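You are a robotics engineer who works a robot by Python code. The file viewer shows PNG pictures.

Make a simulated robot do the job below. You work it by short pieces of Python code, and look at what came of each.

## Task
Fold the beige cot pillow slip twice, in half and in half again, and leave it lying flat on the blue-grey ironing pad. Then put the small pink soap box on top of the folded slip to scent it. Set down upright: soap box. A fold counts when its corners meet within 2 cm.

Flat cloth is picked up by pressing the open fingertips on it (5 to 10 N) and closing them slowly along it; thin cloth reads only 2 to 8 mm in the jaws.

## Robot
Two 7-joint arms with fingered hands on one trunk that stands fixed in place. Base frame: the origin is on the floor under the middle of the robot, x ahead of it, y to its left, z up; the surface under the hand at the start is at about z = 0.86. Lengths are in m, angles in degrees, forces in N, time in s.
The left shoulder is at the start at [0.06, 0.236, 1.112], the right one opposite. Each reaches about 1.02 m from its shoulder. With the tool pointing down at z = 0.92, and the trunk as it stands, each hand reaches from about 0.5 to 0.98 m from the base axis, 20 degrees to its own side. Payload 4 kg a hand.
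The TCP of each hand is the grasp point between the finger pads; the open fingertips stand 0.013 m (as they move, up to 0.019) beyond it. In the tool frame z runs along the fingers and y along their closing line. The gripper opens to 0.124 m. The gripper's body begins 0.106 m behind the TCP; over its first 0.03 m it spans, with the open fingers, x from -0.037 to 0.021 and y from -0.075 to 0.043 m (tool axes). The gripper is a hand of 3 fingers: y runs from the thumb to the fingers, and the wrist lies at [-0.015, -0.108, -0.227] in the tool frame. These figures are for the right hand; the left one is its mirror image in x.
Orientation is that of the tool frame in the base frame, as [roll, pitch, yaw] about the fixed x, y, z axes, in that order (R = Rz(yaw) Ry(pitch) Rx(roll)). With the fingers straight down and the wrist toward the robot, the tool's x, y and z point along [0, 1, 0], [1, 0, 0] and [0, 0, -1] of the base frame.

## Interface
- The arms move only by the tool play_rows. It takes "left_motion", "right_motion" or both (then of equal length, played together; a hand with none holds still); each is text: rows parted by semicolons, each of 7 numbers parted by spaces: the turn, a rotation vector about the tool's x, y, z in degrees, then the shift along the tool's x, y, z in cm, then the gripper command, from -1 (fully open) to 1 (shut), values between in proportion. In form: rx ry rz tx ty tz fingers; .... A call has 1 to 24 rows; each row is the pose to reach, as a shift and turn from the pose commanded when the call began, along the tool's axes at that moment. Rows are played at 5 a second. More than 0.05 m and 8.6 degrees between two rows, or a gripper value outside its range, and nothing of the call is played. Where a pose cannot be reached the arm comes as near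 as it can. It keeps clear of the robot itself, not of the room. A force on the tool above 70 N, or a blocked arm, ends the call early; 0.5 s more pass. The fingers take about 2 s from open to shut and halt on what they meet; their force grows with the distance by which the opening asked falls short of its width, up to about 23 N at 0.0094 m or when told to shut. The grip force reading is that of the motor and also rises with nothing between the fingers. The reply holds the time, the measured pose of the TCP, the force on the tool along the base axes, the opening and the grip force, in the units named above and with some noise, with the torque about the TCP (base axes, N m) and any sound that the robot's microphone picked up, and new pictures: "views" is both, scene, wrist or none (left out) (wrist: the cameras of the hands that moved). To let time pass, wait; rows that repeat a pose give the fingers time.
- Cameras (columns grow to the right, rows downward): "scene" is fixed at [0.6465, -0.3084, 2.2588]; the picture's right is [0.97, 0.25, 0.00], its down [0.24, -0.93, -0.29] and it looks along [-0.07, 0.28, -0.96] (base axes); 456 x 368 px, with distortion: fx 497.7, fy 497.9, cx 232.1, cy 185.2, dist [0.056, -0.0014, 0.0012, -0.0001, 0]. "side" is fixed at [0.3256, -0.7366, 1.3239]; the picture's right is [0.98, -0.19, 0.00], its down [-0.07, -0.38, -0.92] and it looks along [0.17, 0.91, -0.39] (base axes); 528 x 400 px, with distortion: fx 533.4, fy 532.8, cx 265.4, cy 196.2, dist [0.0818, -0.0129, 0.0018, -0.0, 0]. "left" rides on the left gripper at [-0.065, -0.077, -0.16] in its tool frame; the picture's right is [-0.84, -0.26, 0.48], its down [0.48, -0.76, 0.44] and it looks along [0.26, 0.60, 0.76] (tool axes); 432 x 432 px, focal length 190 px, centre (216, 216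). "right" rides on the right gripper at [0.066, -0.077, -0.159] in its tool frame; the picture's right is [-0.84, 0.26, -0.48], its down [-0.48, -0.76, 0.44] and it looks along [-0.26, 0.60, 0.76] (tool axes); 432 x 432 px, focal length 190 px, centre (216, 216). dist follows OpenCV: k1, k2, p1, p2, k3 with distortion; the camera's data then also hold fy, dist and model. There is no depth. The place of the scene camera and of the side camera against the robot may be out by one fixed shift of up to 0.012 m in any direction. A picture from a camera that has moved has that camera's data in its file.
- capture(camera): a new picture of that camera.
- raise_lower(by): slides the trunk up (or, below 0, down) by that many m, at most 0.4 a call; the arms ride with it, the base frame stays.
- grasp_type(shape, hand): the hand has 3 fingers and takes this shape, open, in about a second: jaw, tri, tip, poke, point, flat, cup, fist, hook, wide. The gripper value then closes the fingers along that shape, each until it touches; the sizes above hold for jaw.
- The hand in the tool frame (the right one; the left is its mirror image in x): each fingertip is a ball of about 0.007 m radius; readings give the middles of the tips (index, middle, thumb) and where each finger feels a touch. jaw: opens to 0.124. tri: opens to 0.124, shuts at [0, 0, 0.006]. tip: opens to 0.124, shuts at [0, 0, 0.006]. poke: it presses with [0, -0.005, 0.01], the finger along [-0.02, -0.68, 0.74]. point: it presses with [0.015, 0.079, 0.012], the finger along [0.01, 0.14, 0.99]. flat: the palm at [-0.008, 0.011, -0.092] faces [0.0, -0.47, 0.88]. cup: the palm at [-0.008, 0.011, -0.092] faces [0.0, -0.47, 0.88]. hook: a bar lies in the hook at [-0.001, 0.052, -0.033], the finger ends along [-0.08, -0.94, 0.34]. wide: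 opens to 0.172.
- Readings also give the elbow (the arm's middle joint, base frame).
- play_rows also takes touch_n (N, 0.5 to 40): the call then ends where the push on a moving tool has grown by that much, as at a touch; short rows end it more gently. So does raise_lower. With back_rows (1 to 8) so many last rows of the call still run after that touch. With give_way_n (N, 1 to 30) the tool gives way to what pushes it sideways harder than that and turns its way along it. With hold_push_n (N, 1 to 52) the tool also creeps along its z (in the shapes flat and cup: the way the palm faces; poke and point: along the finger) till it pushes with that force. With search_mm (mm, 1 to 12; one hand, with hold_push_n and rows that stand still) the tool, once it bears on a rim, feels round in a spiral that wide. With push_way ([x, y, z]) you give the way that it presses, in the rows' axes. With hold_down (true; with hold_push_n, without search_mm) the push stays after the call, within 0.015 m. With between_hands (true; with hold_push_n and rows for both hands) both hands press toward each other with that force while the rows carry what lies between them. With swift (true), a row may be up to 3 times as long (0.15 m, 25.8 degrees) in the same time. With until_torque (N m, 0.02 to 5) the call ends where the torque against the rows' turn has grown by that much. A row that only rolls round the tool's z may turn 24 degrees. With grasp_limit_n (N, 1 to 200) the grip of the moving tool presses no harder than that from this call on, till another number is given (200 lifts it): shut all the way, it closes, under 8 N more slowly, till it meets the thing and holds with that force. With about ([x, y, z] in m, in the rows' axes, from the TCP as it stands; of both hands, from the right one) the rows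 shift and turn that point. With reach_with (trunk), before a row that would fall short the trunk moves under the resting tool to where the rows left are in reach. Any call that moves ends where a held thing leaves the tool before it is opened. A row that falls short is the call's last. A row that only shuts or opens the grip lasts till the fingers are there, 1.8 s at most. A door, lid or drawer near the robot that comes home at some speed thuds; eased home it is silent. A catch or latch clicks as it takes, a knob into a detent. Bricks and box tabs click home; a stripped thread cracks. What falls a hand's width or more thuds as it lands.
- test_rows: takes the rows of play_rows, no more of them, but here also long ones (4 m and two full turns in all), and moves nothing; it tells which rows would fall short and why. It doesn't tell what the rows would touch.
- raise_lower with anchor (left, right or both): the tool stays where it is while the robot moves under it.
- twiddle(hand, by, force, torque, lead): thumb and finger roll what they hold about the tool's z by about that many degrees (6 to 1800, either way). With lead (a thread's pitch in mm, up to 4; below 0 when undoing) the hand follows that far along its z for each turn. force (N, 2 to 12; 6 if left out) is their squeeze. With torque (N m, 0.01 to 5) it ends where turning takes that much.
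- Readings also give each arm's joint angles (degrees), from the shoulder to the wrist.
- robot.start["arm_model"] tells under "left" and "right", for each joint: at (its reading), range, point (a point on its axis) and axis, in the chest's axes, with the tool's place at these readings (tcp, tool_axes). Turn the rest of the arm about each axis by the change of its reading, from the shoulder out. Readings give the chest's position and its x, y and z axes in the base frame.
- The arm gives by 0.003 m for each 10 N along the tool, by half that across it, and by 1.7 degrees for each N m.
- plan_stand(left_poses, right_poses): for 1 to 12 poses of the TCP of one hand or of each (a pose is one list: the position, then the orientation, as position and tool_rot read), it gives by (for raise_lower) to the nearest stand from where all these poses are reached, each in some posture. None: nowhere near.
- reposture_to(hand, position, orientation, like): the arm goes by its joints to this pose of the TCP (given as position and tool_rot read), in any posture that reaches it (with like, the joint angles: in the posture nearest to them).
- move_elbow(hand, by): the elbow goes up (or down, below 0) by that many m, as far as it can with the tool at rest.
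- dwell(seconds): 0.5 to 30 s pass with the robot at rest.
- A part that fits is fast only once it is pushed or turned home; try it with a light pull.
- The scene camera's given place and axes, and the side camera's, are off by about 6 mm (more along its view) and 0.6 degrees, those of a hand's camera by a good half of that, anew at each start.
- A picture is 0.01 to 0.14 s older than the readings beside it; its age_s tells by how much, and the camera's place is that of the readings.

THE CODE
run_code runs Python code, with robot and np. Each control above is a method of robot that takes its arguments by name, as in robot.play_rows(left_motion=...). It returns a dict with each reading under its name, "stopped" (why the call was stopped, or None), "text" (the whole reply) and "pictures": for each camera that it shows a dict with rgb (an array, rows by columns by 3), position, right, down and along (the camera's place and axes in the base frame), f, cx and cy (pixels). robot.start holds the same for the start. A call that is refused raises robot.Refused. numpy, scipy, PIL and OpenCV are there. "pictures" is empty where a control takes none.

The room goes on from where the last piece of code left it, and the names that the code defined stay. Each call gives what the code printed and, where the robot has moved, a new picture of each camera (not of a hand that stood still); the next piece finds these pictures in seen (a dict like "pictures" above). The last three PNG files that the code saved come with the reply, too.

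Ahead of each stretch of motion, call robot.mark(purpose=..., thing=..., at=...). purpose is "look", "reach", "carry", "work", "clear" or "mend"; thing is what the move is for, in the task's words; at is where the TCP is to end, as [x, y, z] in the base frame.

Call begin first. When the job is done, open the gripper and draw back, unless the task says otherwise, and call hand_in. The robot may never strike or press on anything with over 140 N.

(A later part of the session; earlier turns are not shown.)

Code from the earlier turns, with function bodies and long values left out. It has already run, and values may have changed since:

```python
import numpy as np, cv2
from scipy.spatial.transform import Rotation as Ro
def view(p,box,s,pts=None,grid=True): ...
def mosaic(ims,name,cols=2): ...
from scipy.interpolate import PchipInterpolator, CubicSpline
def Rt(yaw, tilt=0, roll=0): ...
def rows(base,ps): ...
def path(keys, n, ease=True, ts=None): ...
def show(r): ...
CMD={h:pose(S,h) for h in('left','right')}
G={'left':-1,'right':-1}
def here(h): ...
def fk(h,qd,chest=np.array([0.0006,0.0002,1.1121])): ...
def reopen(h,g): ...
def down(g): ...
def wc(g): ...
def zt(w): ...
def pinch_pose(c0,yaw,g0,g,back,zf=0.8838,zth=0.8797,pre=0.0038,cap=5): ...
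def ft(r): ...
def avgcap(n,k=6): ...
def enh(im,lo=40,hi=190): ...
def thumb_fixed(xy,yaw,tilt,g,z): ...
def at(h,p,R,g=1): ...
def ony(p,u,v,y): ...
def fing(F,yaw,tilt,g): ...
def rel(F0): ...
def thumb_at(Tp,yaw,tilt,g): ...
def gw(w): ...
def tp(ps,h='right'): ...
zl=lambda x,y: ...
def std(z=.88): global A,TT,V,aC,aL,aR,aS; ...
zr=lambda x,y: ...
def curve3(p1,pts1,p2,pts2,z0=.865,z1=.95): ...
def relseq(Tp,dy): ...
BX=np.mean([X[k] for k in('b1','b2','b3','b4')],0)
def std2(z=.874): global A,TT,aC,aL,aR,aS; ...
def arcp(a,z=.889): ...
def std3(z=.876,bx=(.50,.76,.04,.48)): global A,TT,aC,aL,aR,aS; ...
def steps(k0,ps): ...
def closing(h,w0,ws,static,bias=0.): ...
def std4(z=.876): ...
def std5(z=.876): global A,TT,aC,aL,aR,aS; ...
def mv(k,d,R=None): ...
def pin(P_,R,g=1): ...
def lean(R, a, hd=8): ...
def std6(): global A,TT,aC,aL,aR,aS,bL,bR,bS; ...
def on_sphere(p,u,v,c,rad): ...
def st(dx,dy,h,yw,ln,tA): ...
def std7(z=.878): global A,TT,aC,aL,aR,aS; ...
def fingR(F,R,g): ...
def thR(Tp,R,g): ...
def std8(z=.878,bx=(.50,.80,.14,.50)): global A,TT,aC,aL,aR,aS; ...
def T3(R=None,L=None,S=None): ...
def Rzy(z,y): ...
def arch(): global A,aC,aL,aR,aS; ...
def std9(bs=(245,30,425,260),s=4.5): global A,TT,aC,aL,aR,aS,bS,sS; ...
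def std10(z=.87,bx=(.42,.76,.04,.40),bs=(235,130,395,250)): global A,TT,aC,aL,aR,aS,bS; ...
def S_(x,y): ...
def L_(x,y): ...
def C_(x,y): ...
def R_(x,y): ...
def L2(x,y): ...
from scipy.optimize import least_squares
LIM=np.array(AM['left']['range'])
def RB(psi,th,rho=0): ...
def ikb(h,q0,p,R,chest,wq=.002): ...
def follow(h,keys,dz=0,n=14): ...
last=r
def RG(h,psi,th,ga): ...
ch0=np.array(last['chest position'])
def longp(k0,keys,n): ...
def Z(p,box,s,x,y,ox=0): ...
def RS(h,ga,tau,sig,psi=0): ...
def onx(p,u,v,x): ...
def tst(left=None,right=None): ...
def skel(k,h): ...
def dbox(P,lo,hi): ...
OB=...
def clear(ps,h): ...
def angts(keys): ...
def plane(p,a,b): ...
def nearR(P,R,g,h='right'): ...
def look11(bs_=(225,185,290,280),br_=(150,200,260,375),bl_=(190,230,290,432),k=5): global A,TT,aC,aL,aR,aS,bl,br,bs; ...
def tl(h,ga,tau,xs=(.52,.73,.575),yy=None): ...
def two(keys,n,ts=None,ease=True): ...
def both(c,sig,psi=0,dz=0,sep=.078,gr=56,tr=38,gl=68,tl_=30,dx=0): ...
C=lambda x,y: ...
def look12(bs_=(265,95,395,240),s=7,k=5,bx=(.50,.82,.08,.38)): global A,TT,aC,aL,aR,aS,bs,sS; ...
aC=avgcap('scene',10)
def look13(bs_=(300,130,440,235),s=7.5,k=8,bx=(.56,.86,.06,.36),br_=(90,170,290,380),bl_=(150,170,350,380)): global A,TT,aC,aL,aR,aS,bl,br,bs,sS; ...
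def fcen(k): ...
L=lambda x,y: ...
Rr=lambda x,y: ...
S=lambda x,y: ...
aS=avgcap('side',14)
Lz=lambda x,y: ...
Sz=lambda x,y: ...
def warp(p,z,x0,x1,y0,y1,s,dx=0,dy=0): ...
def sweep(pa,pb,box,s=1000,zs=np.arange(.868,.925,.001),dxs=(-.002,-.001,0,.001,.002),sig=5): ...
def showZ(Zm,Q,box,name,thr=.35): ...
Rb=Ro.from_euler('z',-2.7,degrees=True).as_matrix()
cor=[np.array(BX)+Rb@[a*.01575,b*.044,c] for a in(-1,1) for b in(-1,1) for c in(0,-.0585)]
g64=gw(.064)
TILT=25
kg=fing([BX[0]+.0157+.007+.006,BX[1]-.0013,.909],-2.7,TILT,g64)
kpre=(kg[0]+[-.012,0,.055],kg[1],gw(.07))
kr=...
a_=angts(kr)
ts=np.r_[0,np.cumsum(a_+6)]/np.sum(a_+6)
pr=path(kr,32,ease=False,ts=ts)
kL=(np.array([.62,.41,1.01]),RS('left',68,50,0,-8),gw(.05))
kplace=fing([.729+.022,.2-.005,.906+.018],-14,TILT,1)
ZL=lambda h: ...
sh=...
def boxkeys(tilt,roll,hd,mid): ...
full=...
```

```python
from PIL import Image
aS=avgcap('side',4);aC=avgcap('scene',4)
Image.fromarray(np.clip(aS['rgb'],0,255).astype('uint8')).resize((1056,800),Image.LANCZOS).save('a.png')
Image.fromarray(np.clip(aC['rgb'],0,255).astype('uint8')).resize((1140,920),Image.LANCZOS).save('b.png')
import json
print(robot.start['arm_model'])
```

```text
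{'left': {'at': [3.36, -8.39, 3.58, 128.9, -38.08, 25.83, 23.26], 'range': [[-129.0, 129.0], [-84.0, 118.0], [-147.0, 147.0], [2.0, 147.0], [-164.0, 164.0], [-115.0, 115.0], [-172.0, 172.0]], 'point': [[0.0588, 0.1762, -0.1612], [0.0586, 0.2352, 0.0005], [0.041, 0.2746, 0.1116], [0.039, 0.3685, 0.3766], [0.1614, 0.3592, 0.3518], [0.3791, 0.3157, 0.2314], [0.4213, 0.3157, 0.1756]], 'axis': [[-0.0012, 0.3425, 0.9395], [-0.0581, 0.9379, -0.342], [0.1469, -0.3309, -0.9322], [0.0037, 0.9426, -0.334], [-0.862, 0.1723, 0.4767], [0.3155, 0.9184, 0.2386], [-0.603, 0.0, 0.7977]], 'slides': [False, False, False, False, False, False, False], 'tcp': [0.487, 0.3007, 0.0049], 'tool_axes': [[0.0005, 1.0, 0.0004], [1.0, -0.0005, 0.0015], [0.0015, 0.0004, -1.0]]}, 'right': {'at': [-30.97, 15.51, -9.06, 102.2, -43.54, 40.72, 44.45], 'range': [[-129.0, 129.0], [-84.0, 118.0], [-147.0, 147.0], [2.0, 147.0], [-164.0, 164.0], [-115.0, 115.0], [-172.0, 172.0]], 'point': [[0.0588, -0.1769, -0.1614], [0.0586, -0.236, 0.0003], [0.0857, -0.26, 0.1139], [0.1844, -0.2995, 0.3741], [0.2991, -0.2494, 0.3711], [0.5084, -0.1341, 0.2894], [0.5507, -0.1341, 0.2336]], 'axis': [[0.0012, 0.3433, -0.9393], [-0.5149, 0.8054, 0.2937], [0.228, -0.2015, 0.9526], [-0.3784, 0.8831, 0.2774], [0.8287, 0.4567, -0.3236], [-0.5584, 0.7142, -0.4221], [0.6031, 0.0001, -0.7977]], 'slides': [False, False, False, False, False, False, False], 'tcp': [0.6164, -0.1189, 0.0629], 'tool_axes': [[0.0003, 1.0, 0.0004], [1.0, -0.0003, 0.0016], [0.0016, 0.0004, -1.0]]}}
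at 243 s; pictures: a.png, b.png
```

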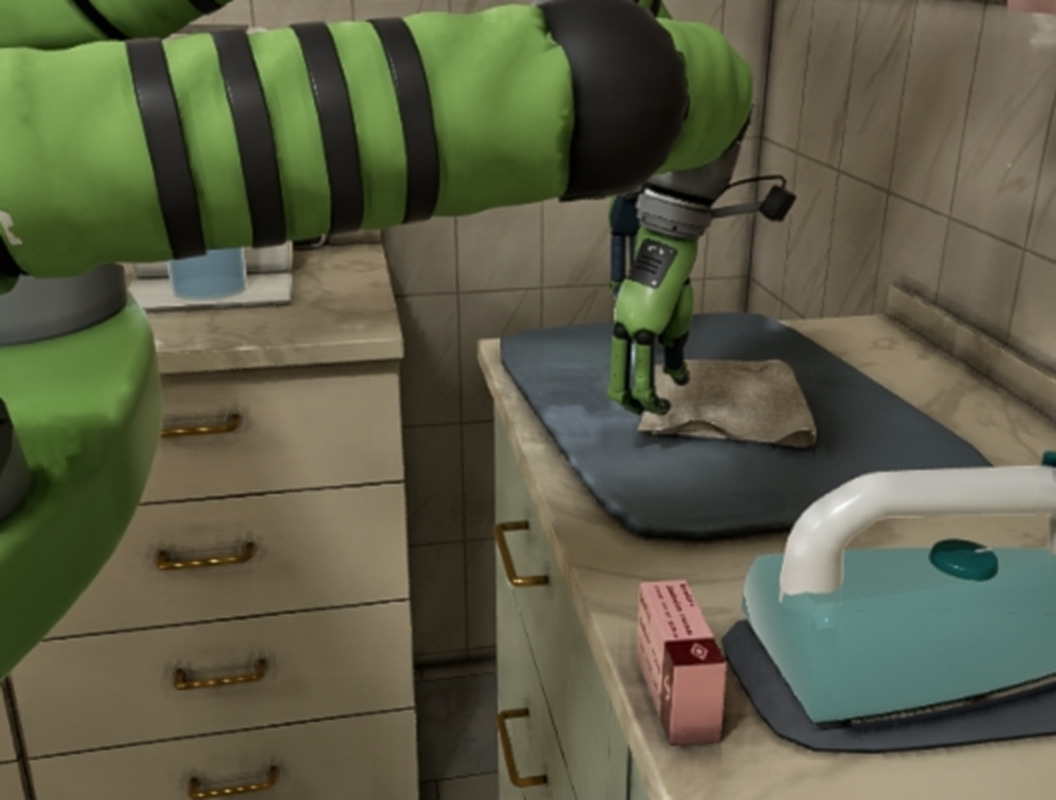

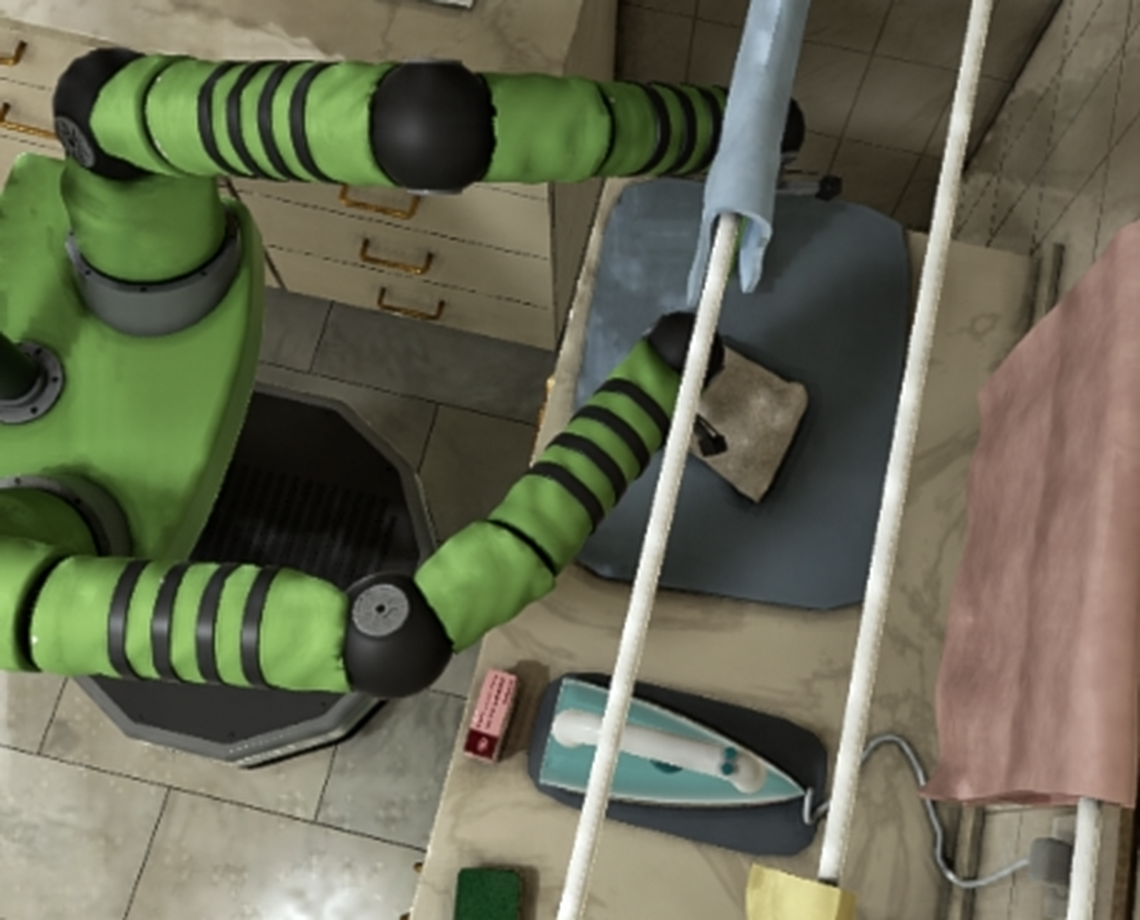

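```python
def ytr(R):
    # yaw,tilt,roll of Rt
    R0=np.array([[0,1,0],[1,0,0],[0,0,-1.]]).T
    a=Ro.from_matrix(R@R0.T).as_euler('ZYX',degrees=True);return np.array([a[0],-a[1],a[2]])
print(ytr(CMD['left'][1]),ytr(CMD['right'][1]))
def full(left=None,right=None):
    a={}
    for h,ps in(('left',left),('right',right)):
        if ps: a[h+'_motion']=rows(CMD[h],ps)
    return robot.test_rows(**a)
# left-hand option
def K(p,y,t,r,w): return (np.array(p,float),Rt(y,t,r),gw(w))
kg=fingR([BX[0]+.0157+.007+.0065,BX[1]-.0013,.908],Rt(-2.7,20,0),g64);print(kg[0])
Lk=[K([.63,.33,1.02],-245,-30,5,.04),K([.6,.27,1.05],-180,-25,0,.05),K([.57,.15,1.05],-110,-10,0,.06),K([.54,.0,1.02],-50,10,0,.066),K([.515,-.15,.97],-10,20,0,.068),(kg[0]+[-.004,0,.04],kg[1],kg[2]),kg]
Rk=[K([.6,.08,1.0],215,-23,7,.04),K([.6,-.05,1.08],200,-23,7,.04),K([.6,-.2,1.12],185,-23,7,.04),K([.58,-.35,1.12],170,-23,7,.04),K([.55,-.48,1.12],155,-23,7,.04),K([.52,-.52,1.12],150,-23,7,.04),K([.52,-.53,1.12],150,-23,7,.04)]
r=full(Lk,Rk);print(r['text']);print(r.keys())
```

```text
[100.7464 -36.6264   9.2526] [-144.1331  -23.3401   -7.219 ]
[ 0.5213 -0.2001  0.9018]
left hand would fall short: row 4, 5 (row 4: joint 5, 7 at its end (1 is at the shoulder); short by 0.025 m and 51.0 degrees; another posture of the arm reaches the last pose; with reach_with the robot looks for a place from which the rows are in reach)
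left fingertips at the last pose, as now bent (base frame): [[0.542, -0.207, 0.9], [0.543, -0.19, 0.9], [0.506, -0.197, 0.883]]
right fingertips at the last pose, as now bent (base frame): [[0.499, -0.529, 1.106], [0.508, -0.515, 1.104], [0.537, -0.542, 1.118]]
dict_keys(['stopped', 'text', 'left hand would fall short', 'left fingertips at the last pose, as now bent (base frame)', 'right fingertips at the last pose, as now bent (base frame)', 'pictures'])
at 243 s; pictures: scene, side
```

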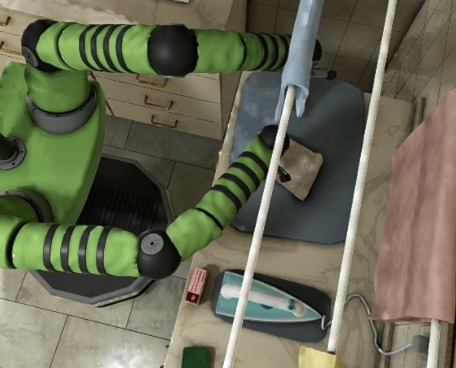

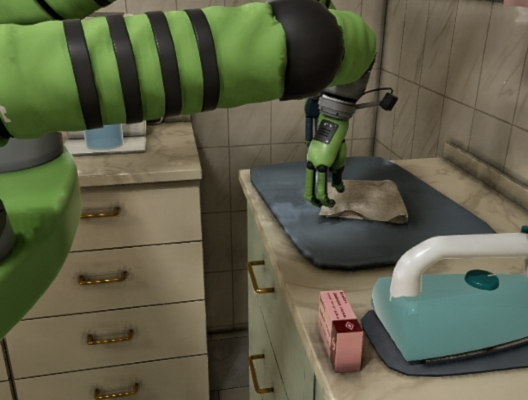

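```python
print(ch0)
ch=np.array(last['chest position'])
def fol(h,keys,q=None,k=None,n=10,pr=True):
    q=np.array(last[h+'_joint angles'],float) if q is None else q;k=here(h) if k is None else k;W=0
    for kk in keys:
        worst=0
        for p,R,_ in path([k,kk],n,ease=False):
            q,e,pts=ikb(h,q,p,R,ch);worst=max(worst,e)
        k=kk;W=max(W,worst)
        if pr: print('  ',np.round(kk[0],2),ytr(kk[1]).round(0),q.round(0),'err %.3f'%worst,'elb',pts[3].round(2),'wr',pts[5].round(2))
    return q,W
fol('left',Lk)
print('R');fol('right',Rk)
rng=np.random.default_rng(0)
def posts(h,k,N=60):
    o=[]
    for i in range(N):
        q0=rng.uniform(LIM[:,0]+5,LIM[:,1]-5)
        q,e,pts=ikb(h,q0,k[0],k[1],ch)
        if e<.005:o.append((q,pts[3]))
    o.sort(key=lambda a:(a[0][5]>0,a[1][1]))
    for q,el in o[::max(1,len(o)//14)]:print('   ',q.round(0),el.round(2))
print('right pick');posts('right',kg)
print('left pick');posts('left',kg)
```

```text
[0.0042 0.0014 1.2113]
   [0.63 0.33 1.02] [115. -30.   5.] [ -35.   61.  -74.   95. -143.  -60. -108.] err 0.000 elb [0.37 0.14 1.44] wr [0.63 0.35 1.27]
   [0.6  0.27 1.05] [-180.  -25.    0.] [ -51.   72.  -87.  102. -130.  -77.  -43.] err 0.000 elb [0.33 0.03 1.42] wr [0.6  0.25 1.3 ]
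   [0.57 0.15 1.05] [-110.  -10.    0.] [ -54.   75.  -86.  101. -107.  -93.   27.] err 0.000 elb [ 0.32 -0.    1.4 ] wr [0.61 0.21 1.29]
   [0.54 0.   1.02] [-50.  10.   0.] [-74.  74. -76. 127. -59. -69.  61.] err 0.000 elb [ 0.21 -0.06  1.43] wr [0.46 0.12 1.22]
   [ 0.52 -0.15  0.97] [-10.  20.   0.] [-100.   88.  -61.  121.  -16.  -19.   86.] err 0.000 elb [ 0.02 -0.14  1.34] wr [ 0.34 -0.1   1.15]
   [ 0.52 -0.2   0.94] [-3. 20.  0.] [-100.   91.  -57.  110.  -12.   -4.   90.] err 0.000 elb [ 0.02 -0.15  1.31] wr [ 0.34 -0.18  1.12]
   [ 0.52 -0.2   0.9 ] [-3. 20.  0.] [-100.   97.  -56.  108.   -9.   -5.   92.] err 0.000 elb [ 0.03 -0.16  1.28] wr [ 0.34 -0.18  1.08]
R
   [0.6  0.08 1.  ] [-145.  -23.    7.] [  -2.   74.   55.   82.  -67.   93. -138.] err 0.000 elb [ 0.45 -0.22  1.31] wr [0.59 0.12 1.25]
   [ 0.6  -0.05  1.08] [-160.  -23.    7.] [  11.   60.   60.   91.  -59.   95. -130.] err 0.000 elb [ 0.42 -0.33  1.37] wr [ 0.6  -0.01  1.33]
   [ 0.6  -0.2   1.12] [-175.  -23.    7.] [  28.   49.   63.   96.  -54.   95. -130.] err 0.000 elb [ 0.35 -0.43  1.4 ] wr [ 0.61 -0.16  1.37]
   [ 0.58 -0.35  1.12] [170. -23.   7.] [  46.   41.   64.   98.  -51.   92. -132.] err 0.000 elb [ 0.28 -0.49  1.42] wr [ 0.6  -0.31  1.37]
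   [ 0.55 -0.48  1.12] [155. -23.   7.] [  59.   36.   64.   94.  -49.   91. -135.] err 0.000 elb [ 0.22 -0.53  1.43] wr [ 0.58 -0.45  1.37]
   [ 0.52 -0.52  1.12] [150. -23.   7.] [  66.   33.   65.   96.  -47.   89. -136.] err 0.000 elb [ 0.19 -0.53  1.44] wr [ 0.55 -0.49  1.37]
   [ 0.52 -0.53  1.12] [150. -23.   7.] [  67.   34.   65.   95.  -48.   89. -137.] err 0.000 elb [ 0.19 -0.53  1.44] wr [ 0.55 -0.5   1.37]
right pick
    [-116.  -82. -121.  145.    8.  -84.  -89.] [ 0.26 -0.57  1.12]
    [ 64.  81.  58. 145.   9. -84. -87.] [ 0.27 -0.57  1.13]
    [ 61.  77.  56. 145.   9. -83. -82.] [ 0.28 -0.57  1.16]
    [ 60.  75.  55. 145.   9. -83. -80.] [ 0.28 -0.56  1.17]
    [ 53.  67.  47. 145.  11. -81. -68.] [ 0.31 -0.54  1.24]
    [ 50.  64.  45. 145.  11. -80. -65.] [ 0.32 -0.53  1.26]
    [ 48.  62.  43. 145.  11. -80. -62.] [ 0.33 -0.53  1.27]
    [ 44.  59.  39. 145.  11. -79. -57.] [ 0.34 -0.51  1.3 ]
    [  79.  113.   71.  145.    2.  -88. -124.] [ 0.17 -0.5   0.93]
    [ 34.  54.  30. 145.  11. -77. -47.] [ 0.35 -0.47  1.34]
    [ 24.  50.  20. 145.  11. -75. -38.] [ 0.37 -0.43  1.38]
    [ 22.  50.  18. 145.  11. -75. -36.] [ 0.37 -0.42  1.39]
    [  9.  48.   5. 145.  11. -73. -25.] [ 0.38 -0.36  1.42]
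    [  8.  48.   4. 145.  10. -72. -24.] [ 0.38 -0.36  1.42]
    [ -1.  48.  -4. 145.  10. -71. -17.] [ 0.38 -0.32  1.43]
    [-10.  49. -13. 145.   9. -70. -10.] [ 0.38 -0.27  1.44]
    [-16.  50. -20. 145.   8. -69.  -4.] [ 0.38 -0.24  1.45]
    [-22.  52. -26. 145.   8. -69.   2.] [ 0.38 -0.2   1.45]
    [-33.  57. -36. 145.   6. -67.  13.] [ 0.37 -0.14  1.44]
    [-35.  59. -38. 145.   5. -67.  16.] [ 0.37 -0.12  1.44]
    [123. -82. 121. 145.  -1. -66.  51.] [0.31 0.05 1.35]
    [-66. 100. -67. 145.  -6. -67.  75.] [0.25 0.12 1.24]
    [-68. 104. -68. 145.  -7. -68.  80.] [0.24 0.12 1.22]
    [-72. 116. -72. 145.  -9. -70.  94.] [0.2  0.13 1.15]
left pick
    [-100.   98.  -57.  108.  -20.   -5.  103.] [ 0.02 -0.16  1.27]
    [-94.  89. -48. 108.  59. -11.  16.] [ 0.07 -0.15  1.33]
    [ 94. -82. 140. 108.  69. -20.  -1.] [ 0.11 -0.13  1.37]
    [ 94. -82. 140. 108.  69. -20.  -1.] [ 0.11 -0.13  1.37]
    [ 94. -82. 140. 108.  69. -20.  -1.] [ 0.11 -0.13  1.37]
    [ 95. -81. 142. 108.  69. -22.  -3.] [ 0.12 -0.12  1.37]
    [-77.  76. -29. 108.  70. -32. -11.] [ 0.17 -0.1   1.4 ]
    [-67.  72. -18. 108.  68. -42. -18.] [ 0.22 -0.06  1.41]
    [-64.  71. -15. 108.  67. -44. -19.] [ 0.24 -0.06  1.42]
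    [-55.  69.  -4. 108.  64. -53. -25.] [ 0.29 -0.02  1.41]
    [-47.  69.   4. 108.  61. -60. -29.] [0.32 0.   1.4 ]
    [-38.  71.  14. 108.  58. -68. -34.] [0.36 0.04 1.38]
    [-35.  71.  17. 108.  56. -71. -36.] [0.37 0.05 1.37]
    [   8.  116.   70.  108.    6. -107.  -91.] [0.42 0.19 1.03]
    [-110.  115.  -70.  108.  111.   23.  -12.] [-0.02 -0.15  1.15]
    [ -92.   87.  -46.  108. -117.   13. -170.] [ 0.08 -0.14  1.34]
    [ -63.   70.  -13.  108. -113.   46.  160.] [ 0.25 -0.05  1.42]
    [ -43.   70.    8.  108. -120.   63.  149.] [0.34 0.02 1.4 ]
    [ -31.   73.   22.  108. -126.   74.  142.] [0.39 0.06 1.36]
    [  -5.   93.   52.  108. -148.   98.  116.] [0.45 0.16 1.19]
at 243 s; pictures: none, as the robot has not moved
```

```python
q0=np.array(last['right_joint angles'],float)
for roll in(-15,-8,0,8,15):
    k=fingR([BX[0]+.0157+.007+.0065,BX[1]-.0013,.908],Rt(-2.7,20,roll),g64)
    q,e,pts=ikb('right',np.array([45,58,40,143,10,-75,-55.]),k[0],k[1],ch);print(roll,q.round(0),round(e,4),pts[3].round(2),pts[5].round(3),clear([k],'right')['iron'])
q1=ikb('right',np.array([45,58,40,143,10,-75,-55.]),kg[0]+[0,.04,.1],Rt(-2.7,15,-10),ch)[0];print(q1.round(0))
Rp_=None
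for t in np.linspace(0,1,11):
    q=q0+(q1-q0)*t;p,R,pts,_=fk('right',q,chest=ch)
    print(round(t,1),q.round(0),p.round(3),ytr(R).round(0),'elb',pts[3].round(2),'wr',pts[5].round(2),0 if Rp_ is None else round(np.degrees(Ro.from_matrix(Rp_.T@R).magnitude())));Rp_=R
```

```text
-15 [ 32.  64.  37. 142.  24. -95. -62.] 0.0 [ 0.39 -0.45  1.29] [ 0.346 -0.146  1.074] (0.013, 0)
-8 [ 37.  61.  38. 144.  18. -88. -60.] 0.0 [ 0.37 -0.48  1.29] [ 0.344 -0.174  1.078] (0.013, 0)
0 [ 43.  59.  38. 145.  11. -79. -57.] 0.0 [ 0.34 -0.51  1.3 ] [ 0.342 -0.207  1.078] (0.014, 0)
8 [ 50.  58.  39. 144.   4. -69. -53.] 0.0 [ 0.31 -0.54  1.3 ] [ 0.342 -0.239  1.074] (0.014, 0)
15 [ 56.  58.  41. 144.  -3. -60. -49.] 0.0 [ 0.28 -0.56  1.29] [ 0.343 -0.266  1.067] (0.014, 0)
[ 30.  48.  53. 143.  46. -82. -65.]
0.0 [  -3.   84.   57.   68.  -67.   89. -154.] [0.622 0.14  0.937] [-144.  -24.   -7.] elb [ 0.46 -0.19  1.24] wr [0.64 0.13 1.19] 0
0.1 [   0.   81.   56.   75.  -56.   72. -145.] [0.599 0.187 0.959] [-164.  -27.  -24.] elb [ 0.46 -0.22  1.26] wr [0.62 0.11 1.2 ] 20
0.2 [   4.   77.   56.   83.  -45.   55. -136.] [0.58  0.221 0.993] [175. -21. -39.] elb [ 0.46 -0.25  1.27] wr [0.6  0.09 1.2 ] 21
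0.3 [   7.   74.   55.   91.  -33.   38. -127.] [0.569 0.238 1.031] [156.  -8. -48.] elb [ 0.45 -0.28  1.29] wr [0.58 0.06 1.21] 22
0.4 [  10.   70.   55.   98.  -22.   20. -118.] [0.57  0.238 1.063] [139.   7. -49.] elb [ 0.44 -0.31  1.3 ] wr [0.56 0.03 1.21] 23
0.5 [  14.   66.   55.  106.  -11.    3. -109.] [0.579 0.219 1.081] [119.  20. -43.] elb [ 0.43 -0.34  1.32] wr [0.53 0.01 1.21] 24
0.6 [  17.   63.   54.  113.    1.  -14. -101.] [0.591 0.18  1.083] [ 94.  29. -31.] elb [ 0.42 -0.36  1.33] wr [ 0.5  -0.02  1.21] 24
0.7 [ 20.  59.  54. 121.  12. -31. -92.] [0.599 0.121 1.069] [ 66.  31. -17.] elb [ 0.4  -0.38  1.35] wr [ 0.47 -0.05  1.2 ] 24
0.8 [ 24.  56.  53. 128.  23. -48. -83.] [0.594 0.043 1.043] [40. 26. -7.] elb [ 0.39 -0.41  1.36] wr [ 0.44 -0.07  1.2 ] 24
0.9 [ 27.  52.  53. 136.  35. -65. -74.] [ 0.569 -0.053  1.017] [17. 19. -5.] elb [ 0.37 -0.43  1.38] wr [ 0.4 -0.1  1.2] 23
1.0 [ 30.  48.  53. 143.  46. -82. -65.] [ 0.521 -0.16   1.002] [ -3.  15. -10.] elb [ 0.35 -0.44  1.39] wr [ 0.36 -0.13  1.19] 22
at 243 s; pictures: none, as the robot has not moved
```

```python
def mkreach(tilt,roll,qg0,Pk,tk,n=30,tr=.86):
    Rg=Rt(-2.7,tilt,roll)
    kg=fingR([BX[0]+.0157+.007+.0065,BX[1]-.0013,.908],Rg,g64)
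    Pp=np.array([CMD['right'][0]]+Pk+[kg[0]+[-.005,.006,.05]])
    f=PchipInterpolator(tk,Pp)
    q1=ikb('right',np.array(qg0,float),Pp[-1],Rg,ch)[0]
    dp=CMD['right'][0]-fk('right',q0,chest=ch)[0]
    q=q0.copy();o=[];qs=[]
    for i in range(1,n+1):
        t=i/n;qq=q0+(q1-q0)*t;pt=f(t)-dp*(1-t)
        def e(x):
            return np.r_[(fk('right',np.r_[x,qq[4:]],chest=ch)[0]-pt)*100,.01*(x-qq[:4])*np.array([1,1,1,.2])]
        x=least_squares(e,q[:4]).x;q=np.r_[x,qq[4:]]
        R=fk('right',q,chest=ch)[1] if i<n else Rg
        o.append((f(t),R,gw(.04+(.068-.04)*t)));qs.append(q)
    return o,np.array(qs),kg
def carry(kg,hd,tilt,roll,C=(.729,.2)):
    Rg=kg[1];Rp=Rt(hd,tilt,roll);off=Rg.T@(kg[0]-np.array(BX))
    kp=(np.array([C[0],C[1],.938])+Rp@off,Rp,1)
    return [(kg[0]+[0,.01,.03],Rg,1),(kg[0]+[.015,.13,.06],Rt(-2.7+(hd+2.7)*.3,tilt,roll),1),(np.array([.63,.09,.985]),Rt(-2.7+(hd+2.7)*.75,tilt,roll),1),(kp[0]+[-.008,0,.04],Rp,1),kp]
kPark=(np.array([.61,.47,1.03]),RS('left',68,50,0,-8),G['left'])
Pk=[[.612,.135,.99],[.595,.09,1.04],[.57,.0,1.05],[.53,-.11,1.015]];tk=[0,.16,.36,.58,.8,1]
for roll in(-10,0,10):
  for qg0 in([45,58,40,143,10,-75,-55],[25,50,20,143,10,-75,-38],[55,68,50,143,10,-80,-70]):
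    o,qs,kg_=mkreach(20,roll,qg0,Pk,tk,n=16)
    Rr=o+[kg_]+carry(kg_,-14,20,roll)
    Ll=path([here('left'),kPark],6)+[kPark]*(len(Rr)-6)
    print(roll,qg0[0],steps(here('right'),o),tst(Ll,Rr))
```

```text
-10 45 (np.float64(0.037), np.float64(16.5)) right hand would fall short: row 13, 14, 15, 20, 21, 22 (row 13: joint 5, 7 at its end (1 is at the shoulder); short by 0.004 m and 32.0 degrees; another posture of the a
-10 25 (np.float64(0.037), np.float64(16.6)) right hand would fall short: row 13, 14, 15, 20, 21, 22 (row 13: joint 5, 7 at its end (1 is at the shoulder); short by 0.004 m and 32.0 degrees; another posture of the a
-10 55 (np.float64(0.037), np.float64(16.4)) right hand would fall short: row 13, 14, 15, 20, 21, 22 (row 13: joint 5, 7 at its end (1 is at the shoulder); short by 0.004 m and 32.0 degrees; another posture of the a
0 45 (np.float64(0.037), np.float64(16.7)) right hand would fall short: row 14, 15, 16, 17, 18, 20, 21, 22 (row 14: joint 5, 7 at its end (1 is at the shoulder); short by 0.003 m and 28.0 degrees; another posture 
0 25 (np.float64(0.037), np.float64(16.8)) right hand would fall short: row 14, 15, 16, 17, 18, 20, 21, 22 (row 14: joint 5, 7 at its end (1 is at the shoulder); short by 0.003 m and 28.0 degrees; another posture 
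0 55 (np.float64(0.037), np.float64(16.7)) right hand would fall short: row 14, 15, 16, 17, 18, 20, 21, 22 (row 14: joint 5, 7 at its end (1 is at the shoulder); short by 0.003 m and 28.0 degrees; another posture 
10 45 (np.float64(0.037), np.float64(17.4)) right hand would fall short: row 14, 15, 16, 17, 18, 19, 21, 22 (row 14: joint 5, 7 at its end (1 is at the shoulder); short by 0.004 m and 35.0 degrees; another posture 
10 25 (np.float64(0.037), np.float64(17.4)) right hand would fall short: row 14, 15, 16, 17, 18, 19, 21, 22 (row 14: joint 5, 7 at its end (1 is at the shoulder); short by 0.006 m and 34.0 degrees; another posture 
10 55 (np.float64(0.037), np.float64(17.3)) right hand would fall short: row 14, 15, 16, 17, 18, 19, 21, 22 (row 14: joint 5, 7 at its end (1 is at the shoulder); short by 0.004 m and 35.0 degrees; another posture
at 243 s; pictures: scene, side
```

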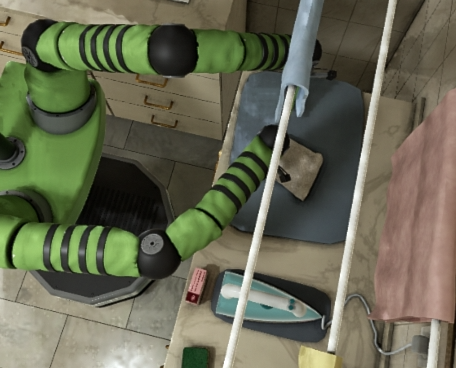

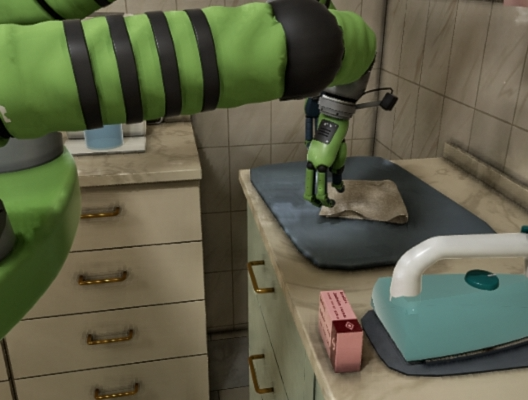

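```python
def pert(o,qs,dl,wd=.3):
    i=np.argmin(abs(qs[:,5]));ax=fk('right',qs[i],chest=ch)[3];a=np.cross(ax[4],ax[5]);a/=np.linalg.norm(a)
    n=len(o);t=(np.arange(n)+1)/n;tc=t[i]
    b=np.where(t<tc,np.sin(np.pi/2*t/tc)**2,np.sin(np.pi/2*(1-t)/(1-tc))**2)
    return [(p,Ro.from_rotvec(a*np.radians(dl*bb)).as_matrix()@R,g) for (p,R,g),bb in zip(o,b)]
import re
def sht(left,right):
    r=full(left,right);return ' ; '.join(k[:5]+':'+str(v)[:125] for k,v in r.items() if 'short' in k) or 'OK'
roll=-10
o,qs,kg_=mkreach(20,roll,[45,58,40,143,10,-75,-55],Pk,tk,n=16)
for dl in range(-40,41,5):
    op=pert(o,qs,dl);Rr=op+[kg_]+carry(kg_,-14,20,roll)
    Ll=path([here('left'),kPark],6)+[kPark]*(len(Rr)-6)
    print(dl,ytr(op[7][1]).round(0),sht(Ll,Rr))
```

```text
-40 [ 83. -43. -38.] right:row 13, 14, 15, 20, 21, 22 (row 13: joint 5, 7 at its end (1 is at the shoulder); short by 0.002 m and 16.0 degrees; another 
-35 [ 87. -39. -36.] right:row 13, 14, 15, 20, 21, 22 (row 13: joint 5, 7 at its end (1 is at the shoulder); short by 0.004 m and 18.0 degrees; another 
-30 [ 91. -35. -34.] right:row 13, 14, 15, 20, 21, 22 (row 13: joint 5, 7 at its end (1 is at the shoulder); short by 0.003 m and 20.0 degrees; another 
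-25 [ 95. -32. -33.] right:row 13, 14, 15, 20, 21, 22 (row 13: joint 5, 7 at its end (1 is at the shoulder); short by 0.003 m and 23.0 degrees; another 
-20 [ 98. -28. -32.] right:row 13, 14, 15, 20, 21, 22 (row 13: joint 5, 7 at its end (1 is at the shoulder); short by 0.003 m and 25.0 degrees; another 
-15 [101. -24. -31.] right:row 13, 14, 15, 20, 21, 22 (row 13: joint 5, 7 at its end (1 is at the shoulder); short by 0.004 m and 26.0 degrees; another 
-10 [104. -20. -31.] right:row 13, 14, 15, 20, 21, 22 (row 13: joint 5, 7 at its end (1 is at the shoulder); short by 0.004 m and 28.0 degrees; another 
-5 [107. -16. -31.] right:row 13, 14, 15, 20, 21, 22 (row 13: joint 5, 7 at its end (1 is at the shoulder); short by 0.004 m and 30.0 degrees; another 
0 [110. -12. -31.] right:row 13, 14, 15, 20, 21, 22 (row 13: joint 5, 7 at its end (1 is at the shoulder); short by 0.004 m and 32.0 degrees; another 
5 [113.  -9. -31.] right:row 13, 14, 15, 20, 21, 22 (row 13: joint 5, 7 at its end (1 is at the shoulder); short by 0.004 m and 34.0 degrees; another 
10 [116.  -5. -31.] right:row 14, 15, 16, 20, 21, 22 (row 14: joint 5, 7 at its end (1 is at the shoulder); short by 0.003 m and 22.0 degrees; another 
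15 [119.  -1. -32.] right:row 14, 15, 16, 20, 21, 22 (row 14: joint 5, 7 at its end (1 is at the shoulder); short by 0.003 m and 23.0 degrees; another 
20 [122.   3. -33.] right:row 14, 15, 16, 20, 21, 22 (row 14: joint 5, 7 at its end (1 is at the shoulder); short by 0.003 m and 24.0 degrees; another 
25 [125.   7. -34.] right:row 14, 15, 16, 20, 21, 22 (row 14: joint 5, 7 at its end (1 is at the shoulder); short by 0.003 m and 25.0 degrees; another 
30 [128.  10. -35.] right:row 14, 15, 16, 20, 21, 22 (row 14: joint 5, 7 at its end (1 is at the shoulder); short by 0.003 m and 26.0 degrees; another 
35 [131.  14. -36.] right:row 14, 15, 16, 20, 21, 22 (row 14: joint 5, 7 at its end (1 is at the shoulder); short by 0.004 m and 26.0 degrees; another 
40 [134.  18. -38.] right:row 14, 15, 16, 20, 21, 22 (row 14: joint 5, 7 at its end (1 is at the shoulder); short by 0.004 m and 27.0 degrees; another
at 243 s; pictures: scene, side
```

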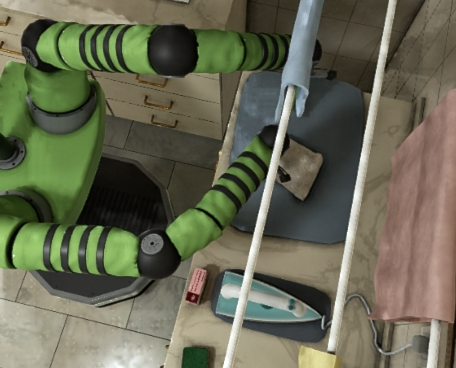

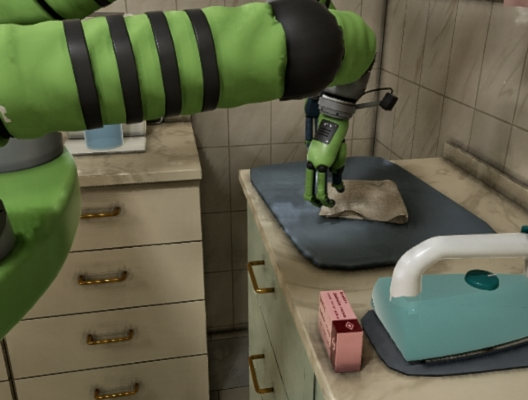

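```python
print(qs.round(0))
for dl in(-40,0,40):
    print(dl);op=pert(o,qs,dl);fol('right',op+[kg_]+carry(kg_,-14,20,roll),n=3)
```

```text
] wr [0.48 0.11 1.27]
   [0.58 0.04 1.05] [ 83. -43. -38.] [ -7.  57.  44. 107. -93.  67.  -7.] err 0.000 elb [ 0.4  -0.24  1.41] wr [0.46 0.1  1.26]
   [0.57 0.01 1.05] [ 65. -35. -46.] [  -6.   54.   42.  113. -101.   69.   14.] err 0.000 elb [ 0.4  -0.25  1.43] wr [0.44 0.08 1.25]
   [ 0.56 -0.02  1.05] [ 53. -23. -48.] [  -3.   51.   42.  120. -109.   71.   35.] err 0.000 elb [ 0.39 -0.27  1.44] wr [0.42 0.05 1.24]
   [ 0.55 -0.05  1.04] [ 44. -11. -44.] [   3.   48.   43.  128. -117.   72.   55.] err 0.000 elb [ 0.38 -0.31  1.44] wr [0.39 0.   1.23]
   [ 0.54 -0.09  1.03] [ 36.   0. -37.] [  11.   47.   46.  135. -126.   72.   74.] err 0.000 elb [ 0.37 -0.35  1.44] wr [ 0.38 -0.05  1.22]
   [ 0.53 -0.12  1.01] [ 27.   9. -27.] [  21.   46.   48.  141. -135.   72.   89.] err 0.000 elb [ 0.36 -0.4   1.42] wr [ 0.37 -0.1   1.2 ]
   [ 0.52 -0.14  1.  ] [ 17.  13. -18.] [  29.   47.   49.  144. -141.   73.  101.] err 0.000 elb [ 0.35 -0.44  1.4 ] wr [ 0.36 -0.13  1.18]
   [ 0.52 -0.17  0.98] [  7.  16. -12.] [ -48.   43.  -38.  145. -161.   48.  170.] err 0.033 elb [ 0.28 -0.14  1.53] wr [ 0.35 -0.15  1.16]
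   [ 0.52 -0.19  0.95] [ -3.  20. -10.] [ -37.   46.  -28.  145. -152.   58.  170.] err 0.073 elb [ 0.32 -0.16  1.5 ] wr [ 0.35 -0.16  1.13]
   [ 0.52 -0.2   0.9 ] [ -3.  20. -10.] [ -25.   53.  -20.  143. -156.   69.  170.] err 0.026 elb [ 0.38 -0.18  1.45] wr [ 0.34 -0.17  1.08]
   [ 0.52 -0.19  0.93] [ -3.  20. -10.] [ -28.   48.  -20.  145. -153.   65.  167.] err 0.000 elb [ 0.35 -0.19  1.48] wr [ 0.34 -0.16  1.11]
   [ 0.54 -0.07  0.96] [ -6.  20. -10.] [ -41.   49.  -12.  134. -125.   59.  156.] err 0.000 elb [ 0.31 -0.12  1.5 ] wr [ 0.36 -0.03  1.14]
   [0.63 0.09 0.98] [-11.  20. -10.] [-45.  61.  -5. 100. -97.  58. 128.] err 0.000 elb [ 0.32 -0.05  1.45] wr [0.46 0.15 1.16]
   [0.72 0.2  0.96] [-14.  20. -10.] [-43.  81.  -0.  60. -86.  63. 106.] err 0.000 elb [0.36 0.01 1.32] wr [0.55 0.27 1.14]
   [0.73 0.2  0.92] [-14.  20. -10.] [-42.  86.  -1.  56. -87.  62. 107.] err 0.000 elb [0.36 0.02 1.29] wr [0.56 0.27 1.1 ]
0
   [0.62 0.14 0.96] [-153.  -28.  -10.] [   0.   81.   58.   75.  -67.   83. -143.] err 0.000 elb [ 0.46 -0.22  1.26] wr [0.62 0.11 1.21]
   [0.61 0.14 0.98] [-165.  -30.  -13.] [   3.   78.   60.   81.  -66.   78. -132.] err 0.000 elb [ 0.46 -0.25  1.27] wr [0.61 0.09 1.23]
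   [0.61 0.13 1.  ] [-178.  -31.  -18.] [   6.   76.   62.   86.  -66.   72. -121.] err 0.000 elb [ 0.45 -0.27  1.28] wr [0.59 0.08 1.24]
   [0.6  0.12 1.02] [168. -30. -23.] [   9.   72.   63.   92.  -66.   65. -108.] err 0.000 elb [ 0.45 -0.3   1.29] wr [0.58 0.05 1.26]
   [0.6  0.1  1.03] [154. -27. -27.] [ 13.  69.  63.  98. -67.  59. -94.] err 0.000 elb [ 0.44 -0.33  1.31] wr [0.56 0.03 1.27]
   [0.59 0.09 1.04] [139. -23. -29.] [ 16.  65.  63. 103. -69.  51. -79.] err 0.000 elb [ 0.43 -0.35  1.33] wr [ 0.54 -0.    1.27]
   [0.59 0.06 1.05] [125. -18. -31.] [ 19.  60.  62. 109. -72.  43. -62.] err 0.000 elb [ 0.41 -0.37  1.35] wr [ 0.53 -0.03  1.27]
   [0.58 0.04 1.05] [110. -12. -31.] [ 22.  55.  59. 115. -79.  35. -41.] err 0.000 elb [ 0.39 -0.39  1.38] wr [ 0.5  -0.06  1.27]
   [0.57 0.01 1.05] [ 95.  -6. -30.] [ 24.  49.  57. 121. -92.  29. -13.] err 0.000 elb [ 0.36 -0.41  1.4 ] wr [ 0.48 -0.09  1.26]
   [ 0.56 -0.02  1.05] [ 80.  -0. -27.] [  31.   50.   62.  127. -110.   33.   16.] err 0.000 elb [ 0.35 -0.44  1.39] wr [ 0.46 -0.11  1.26]
   [ 0.55 -0.05  1.04] [ 65.   5. -23.] [  39.   53.   67.  133. -123.   43.   37.] err 0.000 elb [ 0.34 -0.48  1.36] wr [ 0.43 -0.13  1.24]
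   [ 0.54 -0.09  1.03] [ 49.   8. -19.] [  45.   57.   70.  138. -132.   53.   54.] err 0.000 elb [ 0.33 -0.5   1.33] wr [ 0.4  -0.15  1.23]
   [ 0.53 -0.12  1.01] [ 34.  11. -15.] [  48.   60.   71.  142. -138.   65.   69.] err 0.000 elb [ 0.33 -0.52  1.3 ] wr [ 0.38 -0.16  1.21]
   [ 0.52 -0.14  1.  ] [ 20.  13. -12.] [  50.   64.   69.  144. -144.   76.   81.] err 0.000 elb [ 0.33 -0.53  1.27] wr [ 0.36 -0.17  1.19]
   [ 0.52 -0.17  0.98] [  8.  16. -11.] [ -41.   40.  -33.  145. -162.   48.  166.] err 0.041 elb [ 0.29 -0.17  1.53] wr [ 0.36 -0.16  1.16]
   [ 0.52 -0.19  0.95] [ -3.  20. -10.] [ -37.   46.  -28.  145. -152.   58.  170.] err 0.073 elb [ 0.32 -0.16  1.5 ] wr [ 0.35 -0.16  1.13]
   [ 0.52 -0.2   0.9 ] [ -3.  20. -10.] [ -25.   53.  -20.  143. -156.   69.  170.] err 0.026 elb [ 0.38 -0.18  1.45] wr [ 0.34 -0.17  1.08]
   [ 0.52 -0.19  0.93] [ -3.  20. -10.] [ -28.   48.  -20.  145. -153.   65.  167.] err 0.000 elb [ 0.35 -0.19  1.48] wr [ 0.34 -0.16  1.11]
   [ 0.54 -0.07  0.96] [ -6.  20. -10.] [ -41.   49.  -12.  134. -125.   59.  156.] err 0.000 elb [ 0.31 -0.12  1.5 ] wr [ 0.36 -0.03  1.14]
   [0.63 0.09 0.98] [-11.  20. -10.] [-45.  61.  -5. 100. -97.  58. 128.] err 0.000 elb [ 0.32 -0.05  1.45] wr [0.46 0.15 1.16]
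   [0.72 0.2  0.96] [-14.  20. -10.] [-43.  81.  -0.  60. -86.  63. 106.] err 0.000 elb [0.36 0.01 1.32] wr [0.55 0.27 1.14]
   [0.73 0.2  0.92] [-14.  20. -10.] [-42.  86.  -1.  56. -87.  62. 107.] err 0.000 elb [0.36 0.02 1.29] wr [0.56 0.27 1.1 ]
40
   [0.62 0.14 0.96] [-153.  -28.  -11.] [   1.   81.   59.   75.  -67.   83. -144.] err 0.000 elb [ 0.46 -0.22  1.25] wr [0.62 0.11 1.21]
   [0.61 0.14 0.98] [-164.  -30.  -18.] [   6.   79.   62.   82.  -65.   77. -137.] err 0.000 elb [ 0.46 -0.26  1.26] wr [0.61 0.08 1.22]
   [0.61 0.13 1.  ] [-176.  -29.  -27.] [  11.   78.   65.   86.  -63.   71. -131.] err 0.000 elb [ 0.45 -0.3   1.26] wr [0.61 0.04 1.23]
   [0.6  0.12 1.02] [172. -24. -36.] [  18.   78.   69.   91.  -60.   65. -127.] err 0.000 elb [ 0.45 -0.34  1.24] wr [ 0.61 -0.    1.24]
   [0.6  0.1  1.03] [162. -15. -42.] [  24.   79.   73.   94.  -55.   61. -122.] err 0.000 elb [ 0.44 -0.38  1.23] wr [ 0.61 -0.05  1.23]
   [0.59 0.09 1.04] [154.  -4. -44.] [  30.   80.   75.   97.  -50.   57. -117.] err 0.000 elb [ 0.42 -0.41  1.2 ] wr [ 0.61 -0.09  1.22]
   [0.59 0.06 1.05] [145.   7. -43.] [  36.   81.   77.   99.  -45.   53. -111.] err 0.000 elb [ 0.4  -0.44  1.19] wr [ 0.61 -0.13  1.21]
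   [0.58 0.04 1.05] [134.  18. -38.] [  41.   81.   77.  103.  -41.   48. -102.] err 0.000 elb [ 0.38 -0.47  1.18] wr [ 0.6  -0.17  1.19]
   [0.57 0.01 1.05] [120.  25. -29.] [ 47.  78.  76. 107. -37.  41. -91.] err 0.000 elb [ 0.36 -0.5   1.19] wr [ 0.58 -0.2   1.19]
   [ 0.56 -0.02  1.05] [101.  29. -18.] [ 51.  70.  72. 114. -34.  30. -78.] err 0.000 elb [ 0.33 -0.53  1.23] wr [ 0.55 -0.23  1.19]
   [ 0.55 -0.05  1.04] [81. 26. -8.] [ 52.  57.  65. 122. -31.  13. -64.] err 0.000 elb [ 0.3  -0.54  1.31] wr [ 0.5  -0.24  1.2 ]
   [ 0.54 -0.09  1.03] [60. 20. -3.] [ 45.  41.  52. 131. -21.  -6. -54.] err 0.000 elb [ 0.28 -0.5   1.42] wr [ 0.45 -0.24  1.2 ]
   [ 0.53 -0.12  1.01] [41. 15. -3.] [ 31.  31.  35. 139.  -1. -24. -53.] err 0.000 elb [ 0.27 -0.44  1.48] wr [ 0.41 -0.22  1.2 ]
   [ 0.52 -0.14  1.  ] [23. 14. -6.] [ 21.  31.  28. 144.  19. -43. -55.] err 0.000 elb [ 0.29 -0.41  1.49] wr [ 0.37 -0.2   1.19]
   [ 0.52 -0.17  0.98] [ 8. 15. -9.] [-19.  34. -11. 145.  22. -52. -30.] err 0.044 elb [ 0.31 -0.27  1.52] wr [ 0.36 -0.17  1.17]
   [ 0.52 -0.19  0.95] [ -3.  20. -10.] [-29.  44. -20. 145.  30. -61. -16.] err 0.076 elb [ 0.33 -0.2   1.5 ] wr [ 0.35 -0.16  1.13]
   [ 0.52 -0.2   0.9 ] [ -3.  20. -10.] [-25.  53. -21. 143.  24. -68. -10.] err 0.025 elb [ 0.38 -0.18  1.45] wr [ 0.34 -0.17  1.08]
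   [ 0.52 -0.19  0.93] [ -3.  20. -10.] [-29.  48. -21. 145.  27. -65. -12.] err 0.000 elb [ 0.35 -0.18  1.48] wr [ 0.34 -0.16  1.11]
   [ 0.54 -0.07  0.96] [ -6.  20. -10.] [-42.  49. -13. 134.  55. -58. -24.] err 0.000 elb [ 0.31 -0.11  1.5 ] wr [ 0.36 -0.03  1.14]
   [0.63 0.09 0.98] [-11.  20. -10.] [-45.  61.  -6. 100.  83. -58. -52.] err 0.000 elb [ 0.32 -0.05  1.45] wr [0.46 0.15 1.16]
   [0.72 0.2  0.96] [-14.  20. -10.] [-43.  81.  -1.  60.  95. -63. -74.] err 0.000 elb [0.35 0.01 1.32] wr [0.55 0.27 1.14]
   [0.73 0.2  0.92] [-14.  20. -10.] [-42.  86.  -1.  56.  94. -62. -73.] err 0.000 elb [0.36 0.02 1.29] wr [0.56 0.27 1.1 ]
at 243 s; pictures: none, as the robot has not moved
```

```python
SH=np.array([.062,-.2346,1.2076])
def wd(k): return np.linalg.norm(k[0]+k[1]@np.array([-.015,-.108,-.227])-SH).round(3)
def mk2(tilt,roll,tm,rm,hd,C=(.729,.2)):
    Rg=Rt(-2.7,tilt,roll)
    kg=fingR([BX[0]+.0157+.007+.0065,BX[1]-.0013,.908],Rg,g64)
    a=[K([.61,.13,1.0],180,-20,-15,.045),K([.595,.09,1.04],130,tm*.3,rm*1.2,.05),K([.58,.04,1.05],80,tm,rm,.056),K([.555,-.03,1.03],35,tm*.5+tilt*.5,(rm+roll)/2,.062),(kg[0]+[.004,.10,.075],Rt(3,tilt,roll),gw(.068)),(kg[0]+[.0,.035,.035],Rg,gw(.068)),kg]
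    Rp=Rt(hd,tilt,roll);off=Rg.T@(kg[0]-np.array(BX))
    kp=(np.array([C[0],C[1],.938])+Rp@off,Rp,1)
    c=[(kg[0]+[0.001,.025,.03],Rg,1),(kg[0]+[.02,.14,.06],Rt(-2.7+(hd+2.7)*.3,tilt,roll),1),(np.array([.63,.09,.985]),Rt(-2.7+(hd+2.7)*.75,tilt,roll),1),(kp[0]+[-.008,0,.04],Rp,1),kp]
    return a,c
a,c=mk2(20,-15,30,-15,-14);print([wd(k) for k in a+c])
Ll=[kPark]*12
for roll in(-12,-20,-28):
  for tm,rm in((0,0),(20,-15),(35,-20),(50,-20),(50,0),(35,-40)):
    a,c=mk2(20,roll,tm,rm,-14);print(roll,tm,rm,sht(Ll,a+c))
```

```text
[np.float64(0.658), np.float64(0.609), np.float64(0.446), np.float64(0.337), np.float64(0.336), np.float64(0.325), np.float64(0.326), np.float64(0.323), np.float64(0.396), np.float64(0.571), np.float64(0.724), np.float64(0.734)]
-12 0 0 right:row 4, 5, 6, 7, 8, 9, 10, 11, 12 (row 4: joint 6, 7 at its end (1 is at the shoulder); short by 0.033 m and 138.0 degrees; an
-12 20 -15 right:row 4, 5, 10, 11, 12 (row 4: joint 5, 7 at its end (1 is at the shoulder); short by 0.006 m and 21.0 degrees; another posture
-12 35 -20 right:row 4, 5, 10, 11, 12 (row 4: joint 5, 7 at its end (1 is at the shoulder); short by 0.004 m and 16.0 degrees; another posture
-12 50 -20 right:row 4, 5, 10, 11, 12 (row 4: joint 5, 7 at its end (1 is at the shoulder); short by 0.004 m and 14.0 degrees; another posture
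-12 50 0 right:row 4, 5, 6, 7, 8, 9, 10, 11, 12 (row 4: joint 6, 7 at its end (1 is at the shoulder); short by 0.038 m and 159.0 degrees; an
-12 35 -40 right:row 4, 5, 10, 11, 12 (row 4: joint 5, 7 at its end (1 is at the shoulder); short by 0.003 m and 6.0 degrees; another posture 
-20 0 0 right:row 4, 5, 6, 7, 8, 9, 10, 11, 12 (row 4: joint 6, 7 at its end (1 is at the shoulder); short by 0.033 m and 140.0 degrees; an
-20 20 -15 right:row 4, 5, 9, 10, 11, 12 (row 4: joint 5, 7 at its end (1 is at the shoulder); short by 0.005 m and 18.0 degrees; another post
-20 35 -20 right:row 4, 5, 10, 11, 12 (row 4: joint 5, 7 at its end (1 is at the shoulder); short by 0.004 m and 12.0 degrees; another posture
-20 50 -20 right:row 4, 5, 9, 10, 11, 12 (row 4: the arm would meet the other arm; short by 0.019 m and 80.0 degrees; another posture of the a
-20 50 0 right:row 4, 5, 6, 7, 8, 9, 10, 11, 12 (row 4: joint 6, 7 at its end (1 is at the shoulder); short by 0.039 m and 163.0 degrees; an
-20 35 -40 right:row 4, 5, 10, 11, 12 (row 4: the arm would meet the other arm; short by 0.018 m and 78.0 degrees; another posture of the arm 
-28 0 0 right:row 4, 5, 6, 7, 8, 9, 10, 11, 12 (row 4: joint 6, 7 at its end (1 is at the shoulder); short by 0.034 m and 143.0 degrees; no
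-28 20 -15 right:row 4, 5, 9, 10, 11, 12 (row 4: joint 5, 7 at its end (1 is at the shoulder); short by 0.004 m and 15.0 degrees; no clear pos
-28 35 -20 right:row 4, 5, 6, 7, 8, 9, 10, 11, 12 (row 4: the arm would meet the other arm; short by 0.02 m and 83.0 degrees; no clear posture
-28 50 -20 right:row 4, 5, 6, 7, 8, 9, 10, 11, 12 (row 4: the arm would meet the other arm; short by 0.025 m and 106.0 degrees; no clear postu
-28 50 0 right:row 4, 5, 6, 7, 8, 9, 10, 11, 12 (row 4: joint 6, 7 at its end (1 is at the shoulder); short by 0.041 m and 170.0 degrees; no
-28 35 -40 right:row 4, 5, 6, 7, 8, 9, 10, 11, 12 (row 4: the arm would meet the other arm; short by 0.024 m and 98.0 degrees; no clear postur
at 243 s; pictures: scene, side
```

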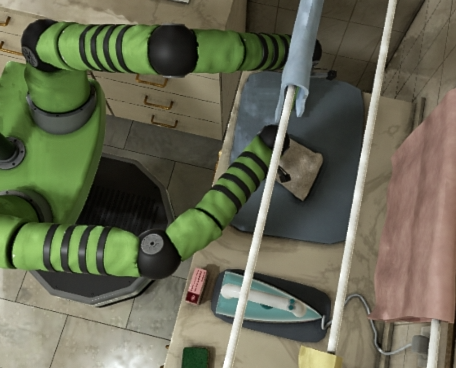

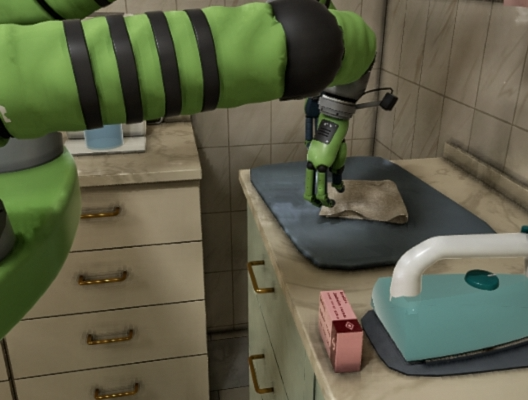

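```python
def rows(base,ps):
    p0,R0=base;out=[];pv=np.zeros(3)
    for p,R,g in ps:
        rv=Ro.from_matrix(R0.T@R).as_rotvec(degrees=True);t=R0.T@(np.array(p)-p0)*100
        a=np.linalg.norm(rv)
        if a>1e-6:
            alt=rv/a*(a-360)
            if np.linalg.norm(alt-pv)<np.linalg.norm(rv-pv): rv=alt
        pv=rv
        out.append(' '.join('%.3f'%v for v in [*rv,*t,g]))
    return '; '.join(out)
for roll in(-12,-20,-28):
  for tm,rm in((0,0),(0,-20),(20,-15),(35,-20),(35,0)):
    a,c=mk2(20,roll,tm,rm,-14);print(roll,tm,rm,sht(Ll,a+c))
```

```text
-12 0 0 OK
-12 0 -20 OK
-12 20 -15 OK
-12 35 -20 OK
-12 35 0 OK
-20 0 0 OK
-20 0 -20 OK
-20 20 -15 OK
-20 35 -20 OK
-20 35 0 OK
-28 0 0 right:row 12 (row 12: the arm is stretched; short by 0.031 m and 0.0 degrees; no clear posture reaches the last pose from here; it 
-28 0 -20 right:row 12 (row 12: the arm is stretched; short by 0.031 m and 0.0 degrees; no clear posture reaches the last pose from here; it 
-28 20 -15 right:row 12 (row 12: the arm is stretched; short by 0.031 m and 0.0 degrees; no clear posture reaches the last pose from here; it 
-28 35 -20 right:row 12 (row 12: the arm is stretched; short by 0.031 m and 0.0 degrees; no clear posture reaches the last pose from here; it 
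-28 35 0 right:row 12 (row 12: the arm is stretched; short by 0.031 m and 0.0 degrees; no clear posture reaches the last pose from here; it
at 243 s; pictures: scene, side
```

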